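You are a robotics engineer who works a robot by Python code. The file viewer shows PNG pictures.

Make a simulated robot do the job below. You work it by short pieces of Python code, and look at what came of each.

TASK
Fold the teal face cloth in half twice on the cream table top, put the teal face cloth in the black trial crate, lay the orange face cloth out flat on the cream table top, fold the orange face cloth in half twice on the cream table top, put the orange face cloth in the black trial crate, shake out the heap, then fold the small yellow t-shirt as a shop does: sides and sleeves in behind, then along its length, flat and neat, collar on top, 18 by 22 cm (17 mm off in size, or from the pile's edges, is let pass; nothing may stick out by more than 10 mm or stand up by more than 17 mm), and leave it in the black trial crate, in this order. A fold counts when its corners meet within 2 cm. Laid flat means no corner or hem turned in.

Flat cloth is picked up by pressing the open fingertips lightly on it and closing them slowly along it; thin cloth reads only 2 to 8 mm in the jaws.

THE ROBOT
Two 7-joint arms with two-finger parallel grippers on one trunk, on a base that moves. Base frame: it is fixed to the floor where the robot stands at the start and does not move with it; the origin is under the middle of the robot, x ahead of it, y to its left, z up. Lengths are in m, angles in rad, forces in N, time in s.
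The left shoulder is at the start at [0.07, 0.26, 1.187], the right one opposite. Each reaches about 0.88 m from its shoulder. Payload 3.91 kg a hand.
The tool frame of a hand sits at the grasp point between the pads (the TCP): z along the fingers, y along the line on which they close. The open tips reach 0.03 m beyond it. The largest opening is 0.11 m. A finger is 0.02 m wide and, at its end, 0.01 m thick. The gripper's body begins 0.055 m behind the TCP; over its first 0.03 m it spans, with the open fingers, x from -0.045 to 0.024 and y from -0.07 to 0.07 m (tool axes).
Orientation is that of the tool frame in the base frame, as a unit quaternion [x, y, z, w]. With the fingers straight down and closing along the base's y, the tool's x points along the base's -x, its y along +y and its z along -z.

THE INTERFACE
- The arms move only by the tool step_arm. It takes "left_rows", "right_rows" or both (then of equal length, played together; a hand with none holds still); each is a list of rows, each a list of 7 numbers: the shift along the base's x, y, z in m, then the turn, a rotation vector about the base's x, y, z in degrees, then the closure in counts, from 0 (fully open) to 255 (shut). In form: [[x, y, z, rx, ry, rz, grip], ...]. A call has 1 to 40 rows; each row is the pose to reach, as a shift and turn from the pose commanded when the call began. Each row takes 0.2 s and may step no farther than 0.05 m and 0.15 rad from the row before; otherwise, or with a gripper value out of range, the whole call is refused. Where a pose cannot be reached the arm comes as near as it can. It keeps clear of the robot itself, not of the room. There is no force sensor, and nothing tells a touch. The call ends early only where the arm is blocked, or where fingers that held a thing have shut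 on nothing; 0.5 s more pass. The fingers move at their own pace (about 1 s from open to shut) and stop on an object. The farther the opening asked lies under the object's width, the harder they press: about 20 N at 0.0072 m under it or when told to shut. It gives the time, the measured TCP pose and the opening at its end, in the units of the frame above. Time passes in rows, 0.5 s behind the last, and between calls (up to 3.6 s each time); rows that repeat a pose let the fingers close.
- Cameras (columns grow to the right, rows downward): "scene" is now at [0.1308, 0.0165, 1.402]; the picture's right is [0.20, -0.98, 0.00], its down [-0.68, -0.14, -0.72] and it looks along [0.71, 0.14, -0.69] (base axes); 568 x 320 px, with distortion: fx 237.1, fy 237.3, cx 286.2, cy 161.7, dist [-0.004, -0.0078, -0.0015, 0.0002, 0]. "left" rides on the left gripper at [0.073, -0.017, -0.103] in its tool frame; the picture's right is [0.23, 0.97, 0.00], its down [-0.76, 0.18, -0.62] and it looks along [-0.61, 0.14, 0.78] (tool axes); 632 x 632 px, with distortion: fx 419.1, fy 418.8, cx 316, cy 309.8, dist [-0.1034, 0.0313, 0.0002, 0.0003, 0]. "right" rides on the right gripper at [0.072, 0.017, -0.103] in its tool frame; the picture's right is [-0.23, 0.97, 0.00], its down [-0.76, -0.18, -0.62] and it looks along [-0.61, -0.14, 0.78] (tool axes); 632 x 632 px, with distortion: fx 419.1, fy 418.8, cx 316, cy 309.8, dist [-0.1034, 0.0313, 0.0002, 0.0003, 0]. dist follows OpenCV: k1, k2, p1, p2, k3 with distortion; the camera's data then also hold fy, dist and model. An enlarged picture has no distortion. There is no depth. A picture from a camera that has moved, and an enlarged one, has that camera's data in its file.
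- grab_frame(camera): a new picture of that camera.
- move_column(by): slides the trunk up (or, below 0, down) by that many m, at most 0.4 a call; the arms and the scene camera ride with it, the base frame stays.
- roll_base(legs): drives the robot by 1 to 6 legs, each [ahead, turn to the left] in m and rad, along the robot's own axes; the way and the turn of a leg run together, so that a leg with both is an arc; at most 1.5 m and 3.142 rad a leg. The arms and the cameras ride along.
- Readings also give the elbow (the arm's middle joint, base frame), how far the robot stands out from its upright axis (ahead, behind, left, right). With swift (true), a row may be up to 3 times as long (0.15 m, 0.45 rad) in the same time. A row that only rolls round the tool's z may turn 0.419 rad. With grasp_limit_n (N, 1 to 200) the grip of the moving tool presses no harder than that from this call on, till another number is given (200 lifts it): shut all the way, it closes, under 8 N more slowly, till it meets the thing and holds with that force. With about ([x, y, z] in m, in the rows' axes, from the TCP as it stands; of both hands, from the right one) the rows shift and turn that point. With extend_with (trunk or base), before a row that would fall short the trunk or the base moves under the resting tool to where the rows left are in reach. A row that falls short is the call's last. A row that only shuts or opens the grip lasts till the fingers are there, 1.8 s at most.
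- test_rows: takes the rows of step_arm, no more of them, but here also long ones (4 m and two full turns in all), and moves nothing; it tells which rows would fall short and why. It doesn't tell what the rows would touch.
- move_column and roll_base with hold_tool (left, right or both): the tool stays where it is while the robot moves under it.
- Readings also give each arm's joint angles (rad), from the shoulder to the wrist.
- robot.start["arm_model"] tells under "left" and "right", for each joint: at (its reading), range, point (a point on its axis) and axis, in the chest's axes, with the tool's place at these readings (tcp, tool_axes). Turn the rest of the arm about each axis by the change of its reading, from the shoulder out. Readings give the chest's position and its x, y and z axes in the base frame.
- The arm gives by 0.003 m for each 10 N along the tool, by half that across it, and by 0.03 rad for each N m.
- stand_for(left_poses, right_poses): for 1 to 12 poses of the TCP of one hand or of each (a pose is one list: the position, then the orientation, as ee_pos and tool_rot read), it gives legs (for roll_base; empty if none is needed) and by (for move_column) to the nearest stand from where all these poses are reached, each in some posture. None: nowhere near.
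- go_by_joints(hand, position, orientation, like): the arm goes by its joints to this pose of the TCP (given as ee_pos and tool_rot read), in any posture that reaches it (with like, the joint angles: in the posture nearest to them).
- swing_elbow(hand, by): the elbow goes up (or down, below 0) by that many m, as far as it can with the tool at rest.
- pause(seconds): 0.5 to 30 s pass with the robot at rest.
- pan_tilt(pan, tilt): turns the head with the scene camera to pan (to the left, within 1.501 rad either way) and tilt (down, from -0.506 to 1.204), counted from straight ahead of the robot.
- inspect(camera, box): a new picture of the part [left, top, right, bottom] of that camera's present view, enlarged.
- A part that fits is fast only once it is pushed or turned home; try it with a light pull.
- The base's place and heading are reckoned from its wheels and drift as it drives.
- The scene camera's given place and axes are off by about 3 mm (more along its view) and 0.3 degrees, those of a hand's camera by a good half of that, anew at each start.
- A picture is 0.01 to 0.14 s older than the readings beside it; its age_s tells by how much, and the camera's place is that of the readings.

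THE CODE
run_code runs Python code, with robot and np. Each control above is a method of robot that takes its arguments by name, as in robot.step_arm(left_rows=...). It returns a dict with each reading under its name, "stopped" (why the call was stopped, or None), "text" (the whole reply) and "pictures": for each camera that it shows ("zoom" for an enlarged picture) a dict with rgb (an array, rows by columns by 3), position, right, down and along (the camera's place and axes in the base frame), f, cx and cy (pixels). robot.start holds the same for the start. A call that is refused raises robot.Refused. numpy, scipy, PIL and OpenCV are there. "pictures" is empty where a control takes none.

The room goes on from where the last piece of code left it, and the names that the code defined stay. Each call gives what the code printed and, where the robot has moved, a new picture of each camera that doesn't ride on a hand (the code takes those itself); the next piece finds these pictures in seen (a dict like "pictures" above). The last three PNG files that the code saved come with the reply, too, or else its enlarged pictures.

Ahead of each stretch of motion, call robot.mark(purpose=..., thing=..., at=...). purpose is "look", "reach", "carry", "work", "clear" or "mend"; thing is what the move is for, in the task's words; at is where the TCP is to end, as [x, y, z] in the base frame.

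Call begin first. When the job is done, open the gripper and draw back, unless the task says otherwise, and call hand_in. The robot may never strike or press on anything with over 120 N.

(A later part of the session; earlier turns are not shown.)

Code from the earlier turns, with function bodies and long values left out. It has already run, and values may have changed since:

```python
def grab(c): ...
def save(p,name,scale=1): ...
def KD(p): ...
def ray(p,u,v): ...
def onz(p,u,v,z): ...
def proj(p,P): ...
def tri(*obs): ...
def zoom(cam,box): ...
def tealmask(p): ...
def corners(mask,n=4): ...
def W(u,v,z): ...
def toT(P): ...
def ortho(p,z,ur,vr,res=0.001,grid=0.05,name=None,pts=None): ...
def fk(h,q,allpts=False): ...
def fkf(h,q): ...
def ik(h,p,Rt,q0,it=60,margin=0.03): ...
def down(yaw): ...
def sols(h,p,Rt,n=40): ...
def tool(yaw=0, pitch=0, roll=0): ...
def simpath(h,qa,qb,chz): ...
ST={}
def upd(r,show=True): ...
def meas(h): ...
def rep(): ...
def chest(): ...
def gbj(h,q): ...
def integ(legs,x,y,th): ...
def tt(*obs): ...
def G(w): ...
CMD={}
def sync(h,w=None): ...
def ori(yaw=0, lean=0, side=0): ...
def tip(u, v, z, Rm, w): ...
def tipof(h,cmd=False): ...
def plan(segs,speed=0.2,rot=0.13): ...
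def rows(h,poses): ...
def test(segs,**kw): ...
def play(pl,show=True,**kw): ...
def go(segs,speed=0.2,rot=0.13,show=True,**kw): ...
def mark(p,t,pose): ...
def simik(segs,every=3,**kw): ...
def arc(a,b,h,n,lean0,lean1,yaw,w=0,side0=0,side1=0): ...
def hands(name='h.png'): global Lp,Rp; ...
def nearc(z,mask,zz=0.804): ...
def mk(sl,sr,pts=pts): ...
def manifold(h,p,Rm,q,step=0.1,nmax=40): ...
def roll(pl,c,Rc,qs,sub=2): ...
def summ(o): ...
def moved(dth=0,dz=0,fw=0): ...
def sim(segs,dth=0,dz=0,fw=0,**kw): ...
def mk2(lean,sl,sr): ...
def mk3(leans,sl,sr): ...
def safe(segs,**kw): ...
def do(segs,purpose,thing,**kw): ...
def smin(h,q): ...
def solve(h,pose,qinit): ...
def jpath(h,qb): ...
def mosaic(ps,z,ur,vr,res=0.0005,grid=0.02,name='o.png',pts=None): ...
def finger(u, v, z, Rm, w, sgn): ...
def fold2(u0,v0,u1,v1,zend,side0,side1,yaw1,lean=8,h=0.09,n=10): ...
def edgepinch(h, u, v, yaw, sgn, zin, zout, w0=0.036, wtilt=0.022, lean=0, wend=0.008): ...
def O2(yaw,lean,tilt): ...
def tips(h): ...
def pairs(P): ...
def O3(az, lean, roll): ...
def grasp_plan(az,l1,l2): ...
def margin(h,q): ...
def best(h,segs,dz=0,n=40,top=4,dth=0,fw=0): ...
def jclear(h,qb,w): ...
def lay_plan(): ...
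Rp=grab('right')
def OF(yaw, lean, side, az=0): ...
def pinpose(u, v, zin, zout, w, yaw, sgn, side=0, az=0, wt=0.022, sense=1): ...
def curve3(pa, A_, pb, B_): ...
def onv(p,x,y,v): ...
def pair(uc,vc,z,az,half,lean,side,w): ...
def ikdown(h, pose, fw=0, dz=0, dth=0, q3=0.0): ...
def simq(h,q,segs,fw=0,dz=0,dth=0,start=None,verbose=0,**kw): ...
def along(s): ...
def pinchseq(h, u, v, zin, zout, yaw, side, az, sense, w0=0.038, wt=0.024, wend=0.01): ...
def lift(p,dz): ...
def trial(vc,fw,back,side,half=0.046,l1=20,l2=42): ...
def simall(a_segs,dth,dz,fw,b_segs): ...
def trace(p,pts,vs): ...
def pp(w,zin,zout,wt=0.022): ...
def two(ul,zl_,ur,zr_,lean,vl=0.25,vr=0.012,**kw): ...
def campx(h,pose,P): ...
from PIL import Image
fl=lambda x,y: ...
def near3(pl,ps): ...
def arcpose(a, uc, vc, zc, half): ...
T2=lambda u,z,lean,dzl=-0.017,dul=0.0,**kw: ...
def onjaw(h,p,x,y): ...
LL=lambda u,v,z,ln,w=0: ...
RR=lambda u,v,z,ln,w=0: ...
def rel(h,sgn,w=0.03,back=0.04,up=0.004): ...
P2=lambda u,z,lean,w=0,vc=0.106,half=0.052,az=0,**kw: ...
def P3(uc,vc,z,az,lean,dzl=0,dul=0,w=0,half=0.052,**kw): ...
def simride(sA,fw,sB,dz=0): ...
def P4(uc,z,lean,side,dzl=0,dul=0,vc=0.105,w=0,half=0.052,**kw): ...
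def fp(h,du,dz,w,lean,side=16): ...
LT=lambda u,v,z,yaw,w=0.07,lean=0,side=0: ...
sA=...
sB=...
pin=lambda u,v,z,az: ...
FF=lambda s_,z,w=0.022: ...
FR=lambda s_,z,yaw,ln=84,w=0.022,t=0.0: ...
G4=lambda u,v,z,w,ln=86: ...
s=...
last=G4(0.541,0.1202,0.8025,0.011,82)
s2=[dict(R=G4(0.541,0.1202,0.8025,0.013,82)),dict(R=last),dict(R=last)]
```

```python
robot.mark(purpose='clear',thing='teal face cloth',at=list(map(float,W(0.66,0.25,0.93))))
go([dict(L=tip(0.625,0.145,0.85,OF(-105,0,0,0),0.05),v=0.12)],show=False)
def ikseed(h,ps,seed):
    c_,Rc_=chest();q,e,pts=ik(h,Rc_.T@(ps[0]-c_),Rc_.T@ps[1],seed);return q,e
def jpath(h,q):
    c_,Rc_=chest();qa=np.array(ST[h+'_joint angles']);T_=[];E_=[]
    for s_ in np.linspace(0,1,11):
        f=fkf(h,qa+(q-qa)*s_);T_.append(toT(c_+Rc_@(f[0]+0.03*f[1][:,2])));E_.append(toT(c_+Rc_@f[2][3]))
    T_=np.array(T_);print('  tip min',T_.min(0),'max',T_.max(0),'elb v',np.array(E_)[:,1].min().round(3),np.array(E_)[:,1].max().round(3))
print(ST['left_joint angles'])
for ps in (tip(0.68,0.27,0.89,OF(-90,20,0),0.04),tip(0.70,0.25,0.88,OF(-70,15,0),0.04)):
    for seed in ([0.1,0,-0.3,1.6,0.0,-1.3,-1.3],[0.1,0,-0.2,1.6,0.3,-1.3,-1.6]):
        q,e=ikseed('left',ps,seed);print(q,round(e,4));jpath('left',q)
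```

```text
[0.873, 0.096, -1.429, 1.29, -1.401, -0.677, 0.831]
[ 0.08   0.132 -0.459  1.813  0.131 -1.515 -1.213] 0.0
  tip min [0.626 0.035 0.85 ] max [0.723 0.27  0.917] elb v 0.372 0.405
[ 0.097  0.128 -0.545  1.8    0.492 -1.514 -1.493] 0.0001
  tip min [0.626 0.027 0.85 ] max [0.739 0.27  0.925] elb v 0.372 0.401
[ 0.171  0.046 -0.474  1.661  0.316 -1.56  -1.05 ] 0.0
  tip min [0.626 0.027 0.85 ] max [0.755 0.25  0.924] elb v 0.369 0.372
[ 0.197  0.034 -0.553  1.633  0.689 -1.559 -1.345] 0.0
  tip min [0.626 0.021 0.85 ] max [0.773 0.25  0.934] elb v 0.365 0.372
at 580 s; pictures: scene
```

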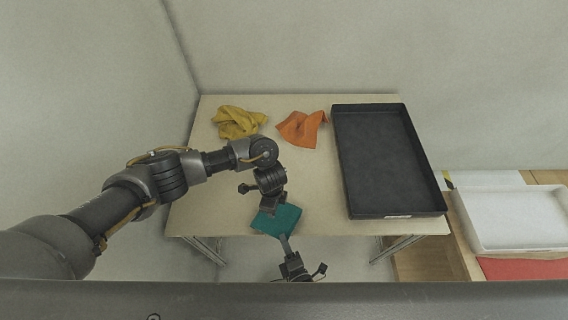

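```python
sL=[dict(L=tip(0.67,0.21,0.875,OF(-95,10,0),0.04)),dict(L=tip(0.70,0.27,0.89,OF(-90,22,0),0.04))]
sim(sL)
for seed in ([0.5,0,-0.7,1.3,-1.2,-1.2,0.3],[0.4,0,-0.4,1.3,-0.8,-1.4,-0.3],[0.3,0,-0.3,1.3,-0.4,-1.5,-0.8]):
    q,e=ikseed('left',CMD['left'],seed);c_,Rc_=chest();print(q,round(e,4),toT(c_+Rc_@fkf('left',q)[2][3]));simq('left',q,sL,start=CMD['left'])
print(toT(np.array(ST['left_elbow'])))
```

```text
l q2min 0.16 elb v 0.396..0.513 q5 -1.40..-1.15 q6 -0.97..-0.72 q7 0.89..0.98 emax 0.0002 end [ 0.853  0.478 -1.395  1.683 -1.155 -0.971  0.904]
[ 0.284 -0.247 -0.119  1.28  -1.436 -1.774 -0.2  ] 0.0002 [0.402 0.272 1.079]
   l q2min -0.22 elb v 0.283..0.443 q5 -1.44..-1.19 q6 -1.76..-1.39 q7 -0.19..0.08 emax 0.0003 end [ 0.298  0.233 -0.433  1.677 -1.191 -1.388  0.084]
[ 0.237 -0.216 -0.194  1.366 -1.148 -1.747 -0.437] 0.0 [0.386 0.281 1.07 ]
   l q2min -0.18 elb v 0.294..0.430 q5 -1.15..-1.01 q6 -1.73..-1.43 q7 -0.42..-0.16 emax 0.0001 end [ 0.233  0.193 -0.364  1.704 -1.013 -1.428 -0.16 ]
[ 0.178 -0.154 -0.37   1.475 -0.547 -1.719 -0.886] 0.0 [0.365 0.299 1.06 ]
   l q2min -0.12 elb v 0.314..0.415 q5 -0.54..-0.46 q6 -1.70..-1.46 q7 -0.87..-0.71 emax 0.0002 end [ 0.139  0.152 -0.363  1.756 -0.464 -1.463 -0.709]
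[0.565 0.372 1.18 ]
at 580 s; pictures: none, as the robot has not moved
```

```python
s=[dict(L=tip(0.665,0.185,0.86,OF(-98,9,0),0.04))]
if safe(s):
    go(s)
    r=robot.swing_elbow(hand='left',by=-0.13);upd(r);sync('left');print(r.get('stopped'))
    sim([dict(L=tip(0.70,0.27,0.89,OF(-90,22,0),0.04))])
```

```text
l q2min 0.16 elb v 0.395..0.417 q5 -1.37..-1.32 q6 -0.80..-0.74 q7 0.88..0.90 emax 0.0000 end [ 0.876  0.215 -1.418  1.415 -1.324 -0.801  0.901]
2 rows: every row is in reach
l tcpT [0.6607, 0.1859, 0.8901] w 0.0403 elbT [0.583 0.415 1.207] q [0.972, 0.211, -1.587, 1.438, -1.253, -0.698, 0.99]
r tcpT [0.5146, 0.1099, 0.8131] w 0.0099 elbT [ 0.249 -0.13   1.041] q [-0.056, 0.026, -1.4, 0.892, 1.073, 0.284, -0.981]
t 581.6 base [0.1715, 0.1477, 0.191] chest [0.1719, 0.1488, 1.4197] out [0.53, 0.28, 0.37, 0.32]
l tip [0.6653, 0.1859, 0.8605] err [0.3 0.9 0.5]
l tcpT [0.6605, 0.186, 0.89] w 0.0403 elbT [0.537 0.411 1.151] q [0.744, 0.192, -1.159, 1.384, -1.447, -0.955, 0.785]
r tcpT [0.5144, 0.1098, 0.8131] w 0.0099 elbT [ 0.249 -0.129  1.041] q [-0.056, 0.026, -1.4, 0.89, 1.073, 0.284, -0.979]
t 582.7 base [0.1716, 0.1477, 0.191] chest [0.1717, 0.1485, 1.42] out [0.54, 0.28, 0.38, 0.32]
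None
   l q2min 0.28 elb v 0.445..0.508 q5 -1.41..-1.24 q6 -1.06..-0.99 q7 0.77..0.82 emax 0.0002 end [ 0.705  0.455 -1.143  1.672 -1.242 -1.065  0.775]
at 583 s; pictures: scene
```

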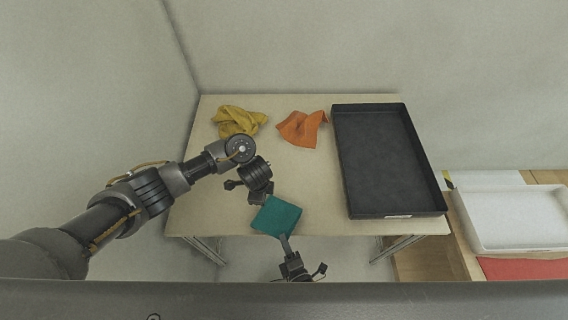

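```python
ps=tip(0.70,0.27,0.89,OF(-90,22,0),0.04)
q,e=ikseed('left',ps,[0.1,0,-0.3,1.6,0.0,-1.3,-1.3]);print(q,e);jpath('left',q)
gbj('left',q);sync('left');sync('right')
```

```text
[ 0.111  0.128 -0.459  1.77   0.136 -1.471 -1.22 ] 2.716523090528104e-05
  tip min [0.665 0.112 0.86 ] max [0.734 0.27  0.908] elb v 0.404 0.411
l tcpT [0.6887, 0.2704, 0.918] w 0.0403 elbT [0.341 0.405 1.049] q [0.11, 0.129, -0.459, 1.772, 0.134, -1.468, -1.218]
r tcpT [0.5144, 0.1098, 0.8131] w 0.0099 elbT [ 0.249 -0.129  1.042] q [-0.056, 0.023, -1.398, 0.885, 1.073, 0.288, -0.977]
t 585.4 base [0.1715, 0.1477, 0.191] chest [0.1716, 0.1486, 1.4205] out [0.53, 0.28, 0.36, 0.32]
at 586 s; pictures: scene
```

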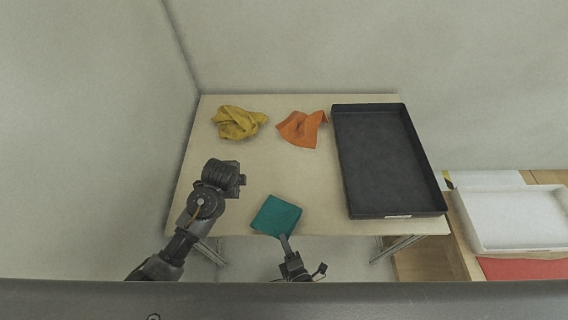

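```python
RC=lambda u,v,z,ln,az,w=0,**kw: dict(R=tip(u,v,z,OF(90,ln,0,az),w),**kw)
sA=[RC(0.555,0.118,0.86,78,20,v=0.12),RC(0.60,0.08,0.96,68,12,v=0.15),RC(0.70,-0.06,1.03,60,-5,v=0.18)]
sB=[RC(0.95,-0.24,1.03,58,-32),RC(1.0,-0.315,0.99,56,-42),RC(0.975,-0.29,0.90,54,-42),RC(0.945,-0.26,0.823,50,-42),RC(0.975,-0.287,0.823,50,-42)]
for fw in (0.13,0.17): simride(sA,fw,sB)
```

```text
Traceback (most recent call last):
  File "code321", line 2, in <module>
    sA=[RC(0.555,0.118,0.86,78,20,v=0.12),RC(0.60,0.08,0.96,68,12,v=0.15),RC(0.70,-0.06,1.03,60,-5,v=0.18)]
        ~~^^^^^^^^^^^^^^^^^^^^^^^^^^^^^^^
TypeError: <lambda>() got multiple values for argument 'v'
at 586 s; pictures: none, as the robot has not moved
```

```python
RC=lambda u_,v_,z,ln,az,w=0,**kw: dict(R=tip(u_,v_,z,OF(90,ln,0,az),w),**kw)
sA=[RC(0.555,0.118,0.86,78,20,v=0.12),RC(0.60,0.08,0.96,68,12,v=0.15),RC(0.70,-0.06,1.03,60,-5,v=0.18)]
sB=[RC(0.95,-0.24,1.03,58,-32),RC(1.0,-0.315,0.99,56,-42),RC(0.975,-0.29,0.90,54,-42),RC(0.945,-0.26,0.823,50,-42),RC(0.975,-0.287,0.823,50,-42)]
for fw in (0.13,0.17): simride(sA,fw,sB)
```

```text
r q2min 0.09 elb v -0.220..-0.152 q5 1.07..1.44 q6 -0.89..0.17 q7 -1.99..-1.06 emax 0.0003 end [ 0.158  0.236 -1.034  2.105  1.436 -0.893 -1.987]
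fw 0.13 dz 0
   r q2min 0.11 elb v -0.248..-0.182 q5 0.63..1.43 q6 -1.08..-0.65 q7 -1.96..-0.94 emax 0.0001 end [ 0.433  0.123 -0.455  0.816  0.634 -0.652 -0.938]
   r q2min 0.09 elb v -0.220..-0.152 q5 1.07..1.44 q6 -0.89..0.17 q7 -1.99..-1.06 emax 0.0003 end [ 0.158  0.236 -1.034  2.105  1.436 -0.893 -1.987]
fw 0.17 dz 0
   r q2min 0.13 elb v -0.243..-0.188 q5 0.71..1.44 q6 -1.03..-0.70 q7 -1.98..-1.03 emax 0.0001 end [ 0.303  0.146 -0.433  1.025  0.711 -0.698 -1.034]
at 586 s; pictures: none, as the robot has not moved
```

```python
sA[-1]=RC(0.71,-0.05,1.02,63,0,v=0.18)
if safe(sA):
    robot.mark(purpose='carry',thing='teal face cloth',at=list(map(float,sB[-1]['R'][0])))
    go(sA);hands();Image.open('h.png').save('h0.png')
    r=robot.roll_base(legs=[[0.16,0]]);upd(r);sync('left');sync('right');print(r.get('stopped'))
    S=grab('scene');save(S,'s.png',2)
```

```text
r q2min 0.09 elb v -0.257..-0.152 q5 1.07..1.25 q6 -0.87..0.17 q7 -1.69..-1.06 emax 0.0001 end [ 0.208  0.357 -1.141  2.05   1.249 -0.871 -1.692]
12 rows: every row is in reach
l tcpT [0.6892, 0.27, 0.9177] w 0.0403 elbT [0.342 0.404 1.049] q [0.112, 0.131, -0.463, 1.77, 0.134, -1.468, -1.215]
r tcpT [0.6835, -0.0504, 1.0337] w 0.0096 elbT [ 0.337 -0.249  1.061] q [0.161, 0.332, -1.061, 2.059, 1.185, -0.867, -1.716]
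t 588.4 base [0.1715, 0.1477, 0.191] chest [0.1722, 0.1484, 1.4207] out [0.53, 0.28, 0.36, 0.43]
r tip [0.7101, -0.0504, 1.0199] err [ 0.1 -0.4 -0.1]
l tcpT [0.8457, 0.2694, 0.9169] w 0.0403 elbT [0.496 0.403 1.049] q [0.112, 0.131, -0.463, 1.77, 0.134, -1.468, -1.215]
r tcpT [0.8414, -0.0508, 1.0324] w 0.0096 elbT [ 0.495 -0.251  1.061] q [0.161, 0.332, -1.061, 2.058, 1.185, -0.867, -1.714]
t 591.8 base [0.3235, 0.1738, 0.195] chest [0.3273, 0.1778, 1.4206] out [0.53, 0.28, 0.36, 0.43]
None
at 592 s; pictures: scene, h.png, h0.png, s.png
```

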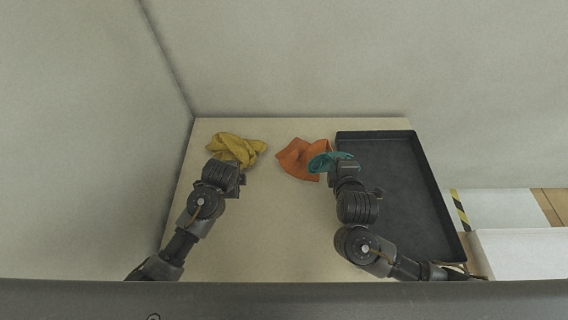

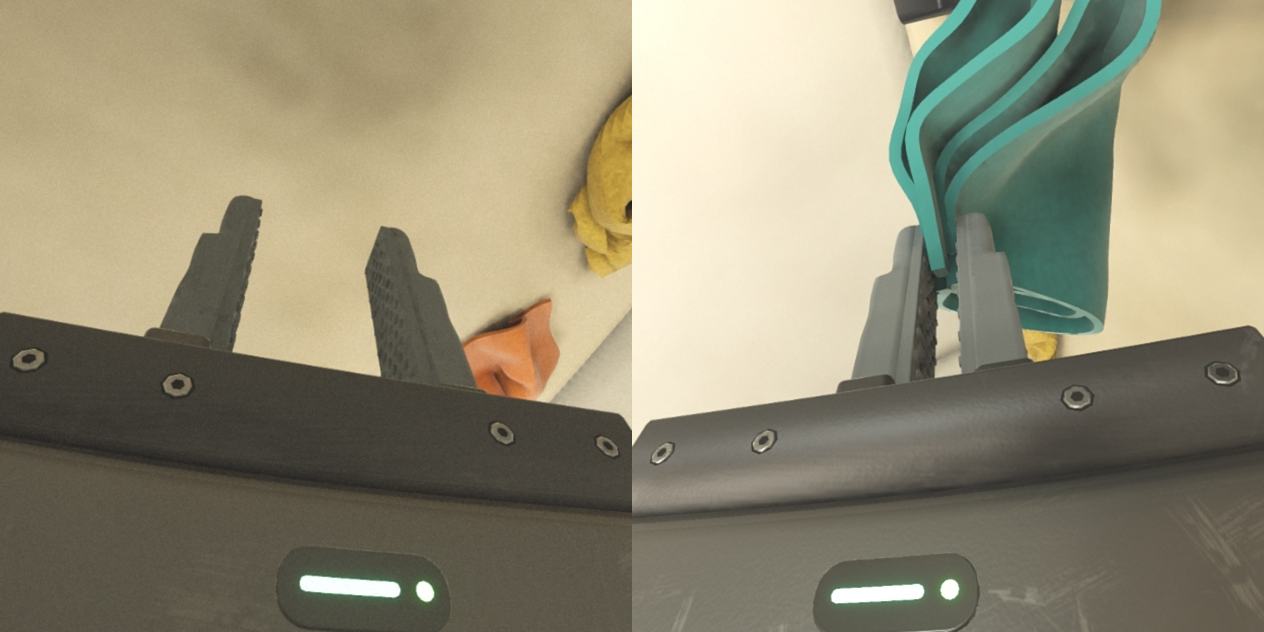

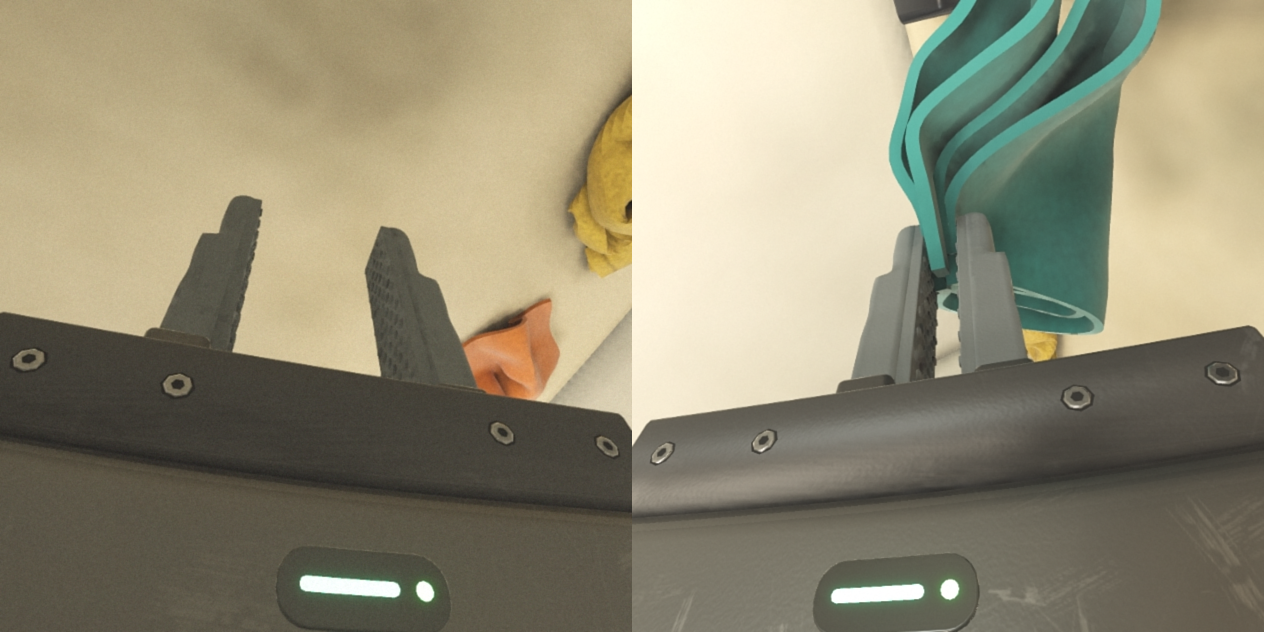

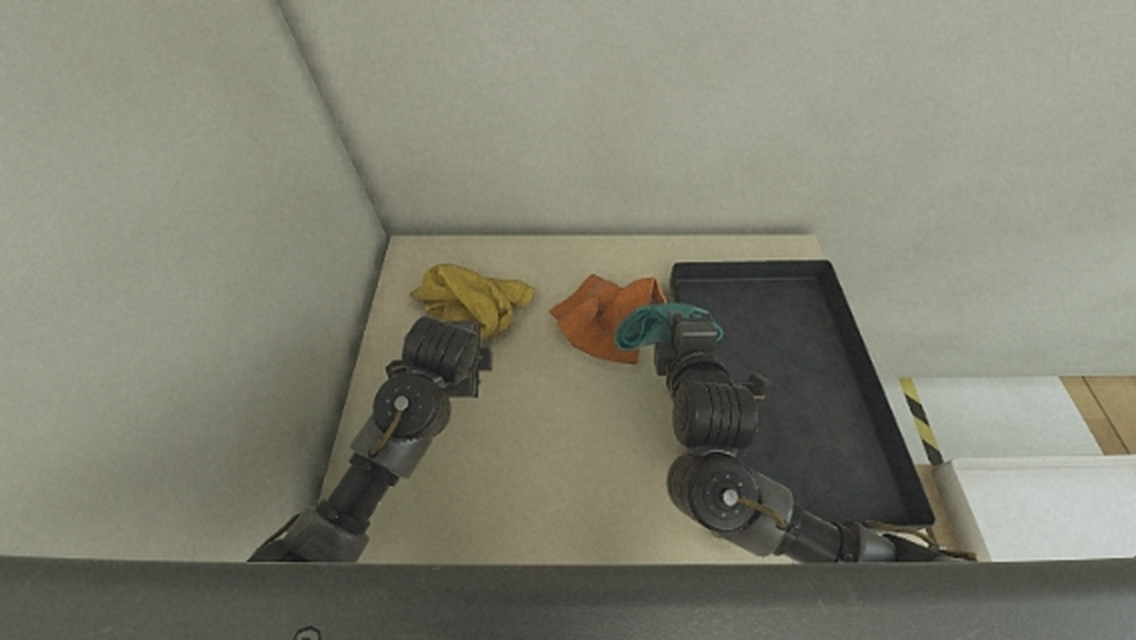

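```python
Z=zoom('scene',[330,120,470,230]);save(Z,'z0.png',2)
s=[RC(0.92,-0.15,1.05,60,-18,v=0.15),RC(0.985,-0.295,1.02,56,-42,v=0.15)]
if safe(s):
    go(s);hands();Z2=zoom('scene',[330,120,470,230]);save(Z2,'z.png',2)
```

```text
r q2min 0.21 elb v -0.245..-0.212 q5 1.25..1.44 q6 -1.05..-0.90 q7 -2.01..-1.68 emax 0.0001 end [ 0.412  0.241 -0.554  1.545  1.304 -1.048 -1.679]
10 rows: every row is in reach
l tcpT [0.8438, 0.2694, 0.9179] w 0.0403 elbT [0.495 0.402 1.049] q [0.112, 0.131, -0.463, 1.77, 0.134, -1.47, -1.215]
r tcpT [0.9641, -0.2787, 1.0383] w 0.0096 elbT [ 0.584 -0.172  1.078] q [0.367, 0.072, -0.286, 1.567, 1.204, -0.895, -1.869]
t 596.3 base [0.3233, 0.1738, 0.195] chest [0.3245, 0.1772, 1.4206] out [0.64, 0.28, 0.36, 0.41]
r tip [0.9825, -0.2954, 1.0215] err [-2.5 -0.4  1.5]
at 597 s; pictures: scene, z0.png, h.png, z.png
```

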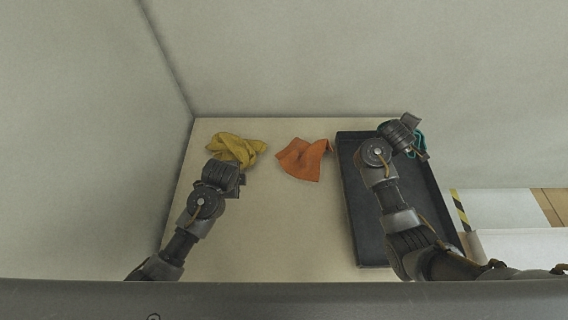

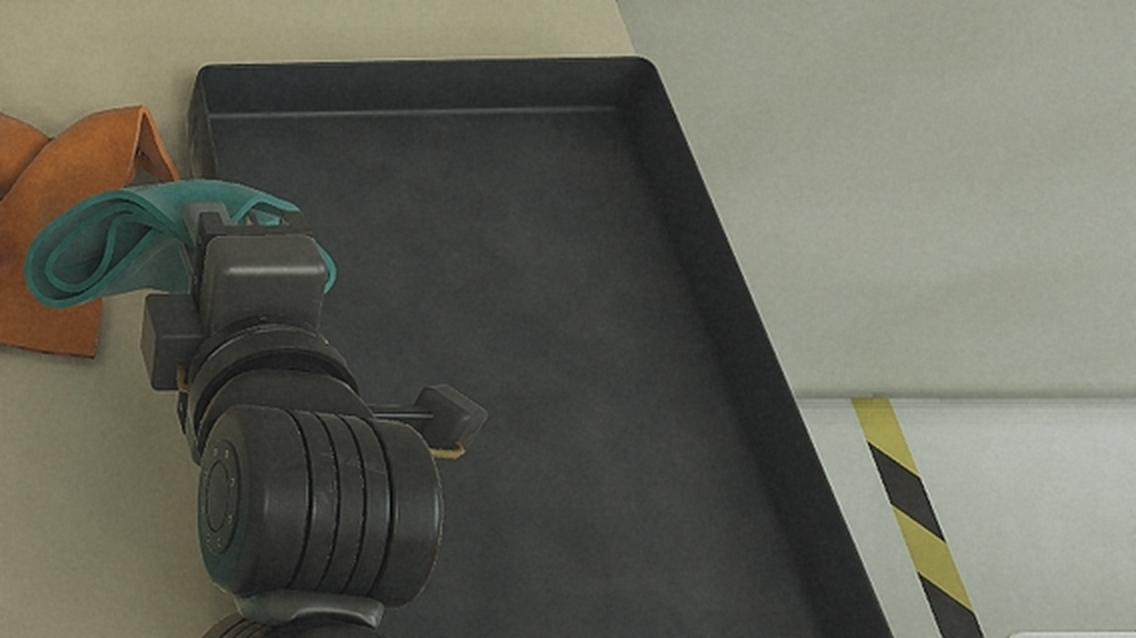

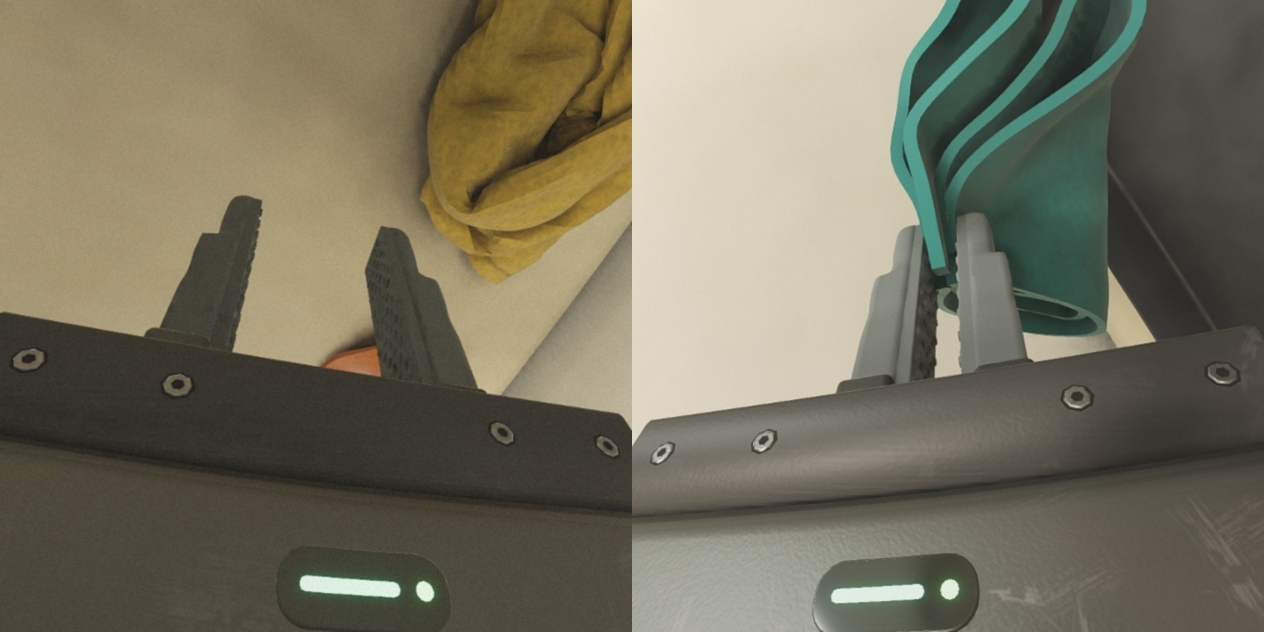

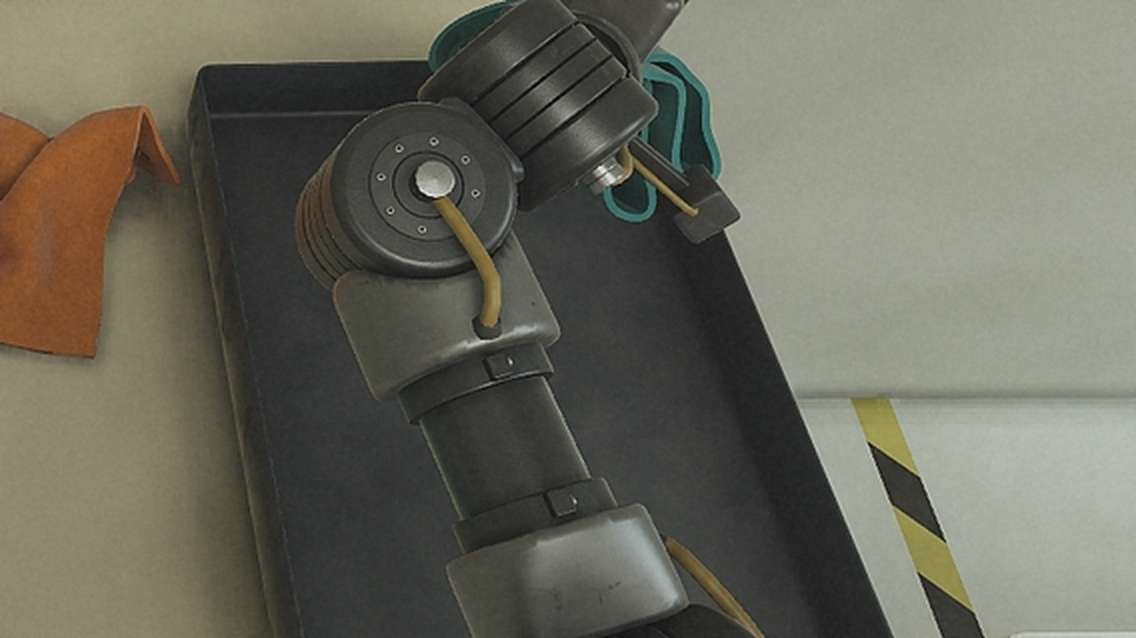

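```python
sync('right');sync('left')
print('floor',[toT(onz(Z,x/2,y/2,0.806)) for x,y in ((215,117),(620,110),(700,370),(800,600))],'rim',[toT(onz(Z,x/2,y/2,0.86)) for x,y in ((200,66),(652,58),(790,390))])
s=[RC(1.015,-0.325,0.99,56,-42,v=0.1),RC(1.003,-0.315,0.958,56,-42,v=0.08),RC(0.963,-0.281,0.915,55,-42,v=0.1),RC(0.928,-0.250,0.865,53,-42,v=0.1),RC(0.91,-0.234,0.826,52,-42,v=0.08)]
if safe(s):
    go(s);hands();Z2=zoom('scene',[330,120,470,230]);save(Z2,'z.png',2)
```

```text
floor [array([ 1.101, -0.13 ,  0.806]), array([ 1.105, -0.435,  0.806]), array([ 0.886, -0.424,  0.806]), array([ 0.731, -0.434,  0.806])] rim [array([ 1.106, -0.109,  0.86 ]), array([ 1.11 , -0.436,  0.86 ]), array([ 0.844, -0.44 ,  0.86 ])]
   r q2min -0.04 elb v -0.186..-0.130 q5 0.88..1.11 q6 -0.88..-0.54 q7 -1.77..-1.36 emax 0.0003 end [ 0.147 -0.04  -0.267  1.205  0.877 -0.536 -1.363]
17 rows: every row is in reach
l tcpT [0.844, 0.2695, 0.9178] w 0.0403 elbT [0.495 0.402 1.049] q [0.112, 0.131, -0.463, 1.77, 0.134, -1.47, -1.215]
r tcpT [0.893, -0.2178, 0.8442] w 0.0096 elbT [ 0.505 -0.13   1.051] q [0.145, -0.04, -0.265, 1.204, 0.871, -0.527, -1.356]
t 602.2 base [0.3233, 0.1738, 0.195] chest [0.3247, 0.1774, 1.4207] out [0.57, 0.28, 0.36, 0.35]
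r tip [0.9107, -0.2336, 0.8258] err [ 0.7  0.4 -0.2]
at 602 s; pictures: scene, h.png, z.png
```

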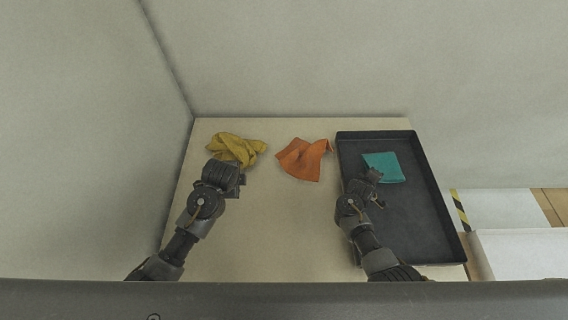

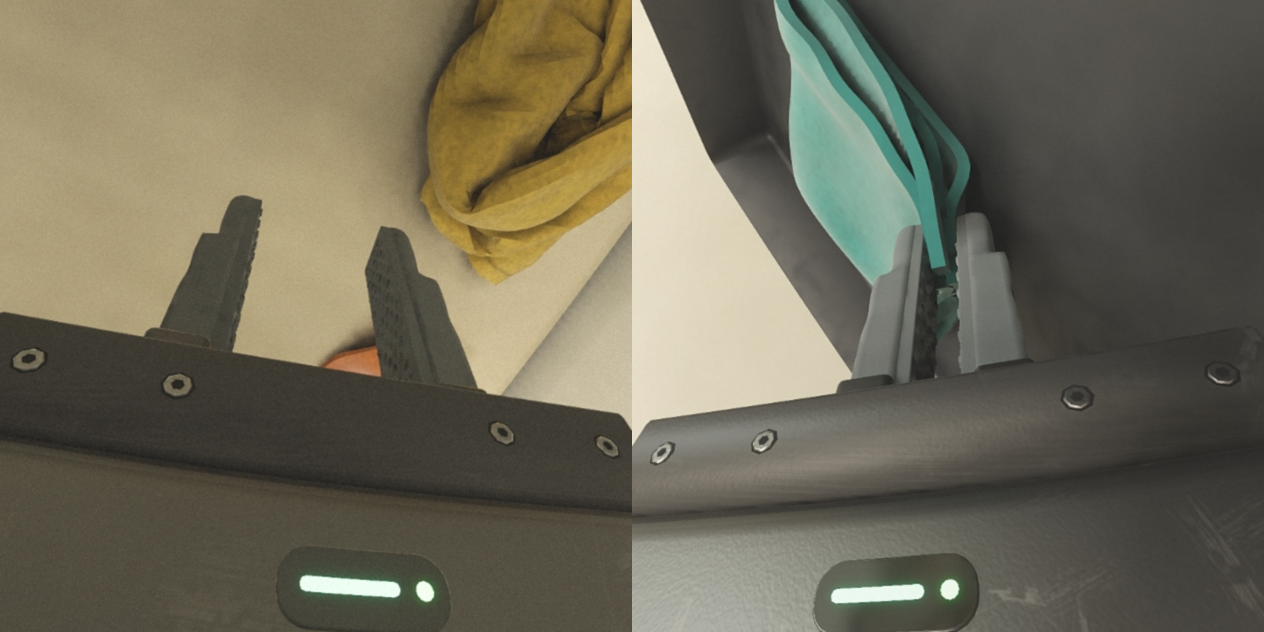

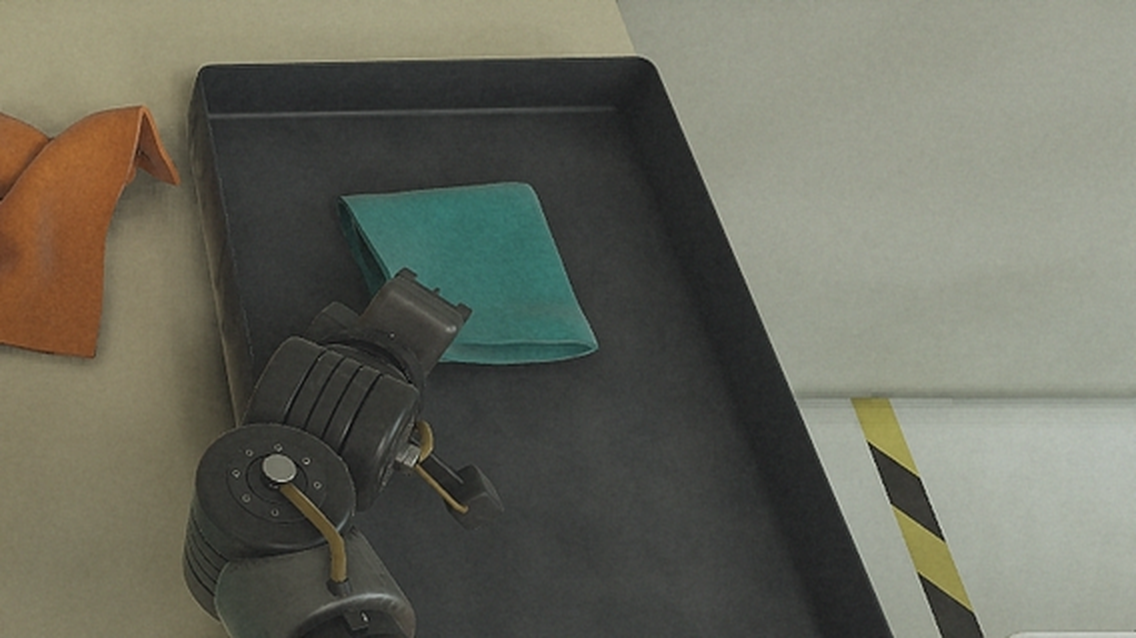

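```python
cs=np.array([toT(onz(Z2,x/2,y/2,0.82)) for x,y in ((339,197),(530,183),(598,347))]);print(cs)
du=1.088-cs[:,0].max();dv=-0.418-cs[:,1].min();print(du,dv)
t0=tipof('right')
s=[RC(t0[0]+0.01,t0[1]-0.01,0.8225,52,-42,v=0.05),RC(t0[0]+du,t0[1]+dv,0.8225,52,-42,v=0.06)]
if safe(s):
    go(s);hands();Z2=zoom('scene',[330,120,470,230]);save(Z2,'z.png',2)
```

```text
[[ 1.018 -0.204  0.82 ]
 [ 1.029 -0.342  0.82 ]
 [ 0.897 -0.353  0.82 ]]
0.059034654931250374 -0.0649191118828395
   r q2min -0.04 elb v -0.163..-0.132 q5 0.68..0.86 q6 -0.53..-0.51 q7 -1.35..-1.24 emax 0.0003 end [ 0.308  0.038 -0.17   0.973  0.68  -0.509 -1.244]
9 rows: every row is in reach
l tcpT [0.8439, 0.2693, 0.9179] w 0.0403 elbT [0.495 0.402 1.049] q [0.112, 0.131, -0.463, 1.77, 0.134, -1.47, -1.215]
r tcpT [0.9528, -0.2825, 0.8407] w 0.0096 elbT [ 0.565 -0.163  1.069] q [0.307, 0.038, -0.173, 0.97, 0.675, -0.501, -1.234]
t 604.4 base [0.3233, 0.1738, 0.195] chest [0.3247, 0.1772, 1.4206] out [0.63, 0.28, 0.36, 0.42]
r tip [0.9705, -0.2983, 0.8223] err [ 0.8  0.2 -0.2]
at 604 s; pictures: scene, h.png, z.png
```

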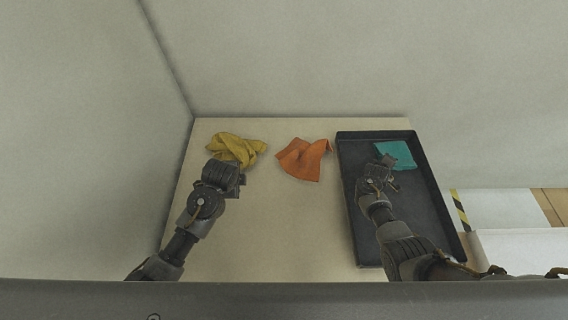

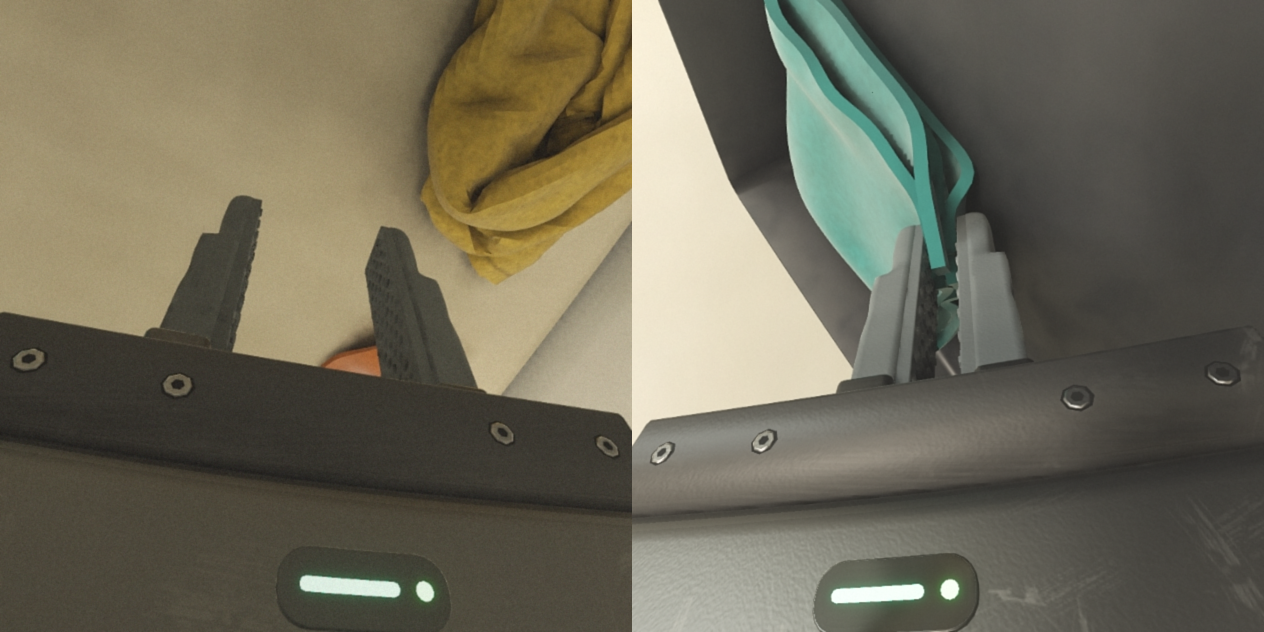

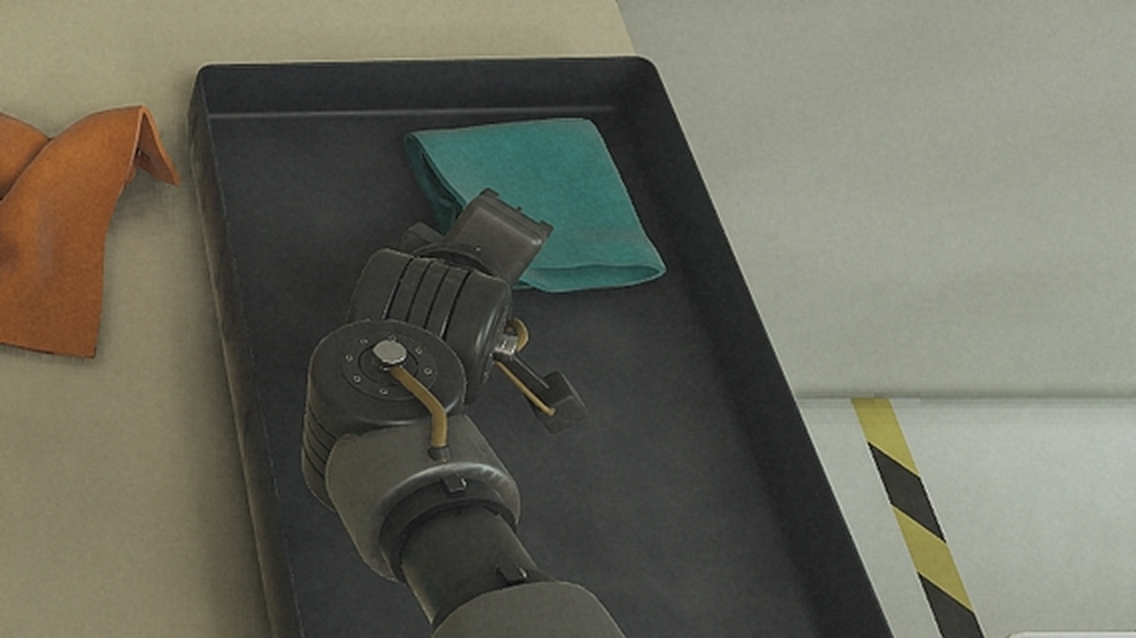

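```python
p,Rm,_=CMD['right'];f=toT(p+0.03*Rm[:,2]+0.0048*Rm[:,1]);d=np.array([np.cos(np.radians(-42)),np.sin(np.radians(-42)),0]);print(f)
f[2]-=0.003
s=[dict(R=finger(*f,Rm,0.032,1),n=4),dict(R=finger(*(f-0.042*d),Rm,0.034,1),v=0.06),dict(R=finger(*(f-0.055*d+[0,0,0.02]),Rm,0.036,1),v=0.1)]
do(s,'clear','teal face cloth');hands();c_=proj(Rp,W(0.955,-0.283,0.815))[0];print(c_)
ZR=zoom('right',[int(c_[0]-70),int(c_[1]-70),int(c_[0]+70),int(c_[1]+70)]);save(ZR,'z.png',1.5);Z2=zoom('scene',[360,130,430,185]);save(Z2,'z2.png',2)
```

```text
[ 0.968 -0.297  0.819]
   r q2min 0.01 elb v -0.166..-0.152 q5 0.68..0.84 q6 -0.61..-0.51 q7 -1.38..-1.24 emax 0.0001 end [ 0.192  0.014 -0.237  1.238  0.836 -0.615 -1.38 ]
10 rows: every row is in reach
l tcpT [0.8438, 0.2694, 0.9179] w 0.0403 elbT [0.495 0.402 1.049] q [0.112, 0.131, -0.463, 1.77, 0.134, -1.47, -1.215]
r tcpT [0.9186, -0.2515, 0.868] w 0.035 elbT [ 0.523 -0.153  1.055] q [0.192, 0.016, -0.237, 1.234, 0.829, -0.609, -1.372]
t 607.4 base [0.3233, 0.1738, 0.195] chest [0.3246, 0.1774, 1.4206] out [0.6, 0.28, 0.36, 0.39]
r tip [0.9362, -0.2672, 0.8496] err [ 1.3 -0.1 -0.3]
[344.597 190.739]
at 607 s; pictures: scene, h.png, z.png, z2.png
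```

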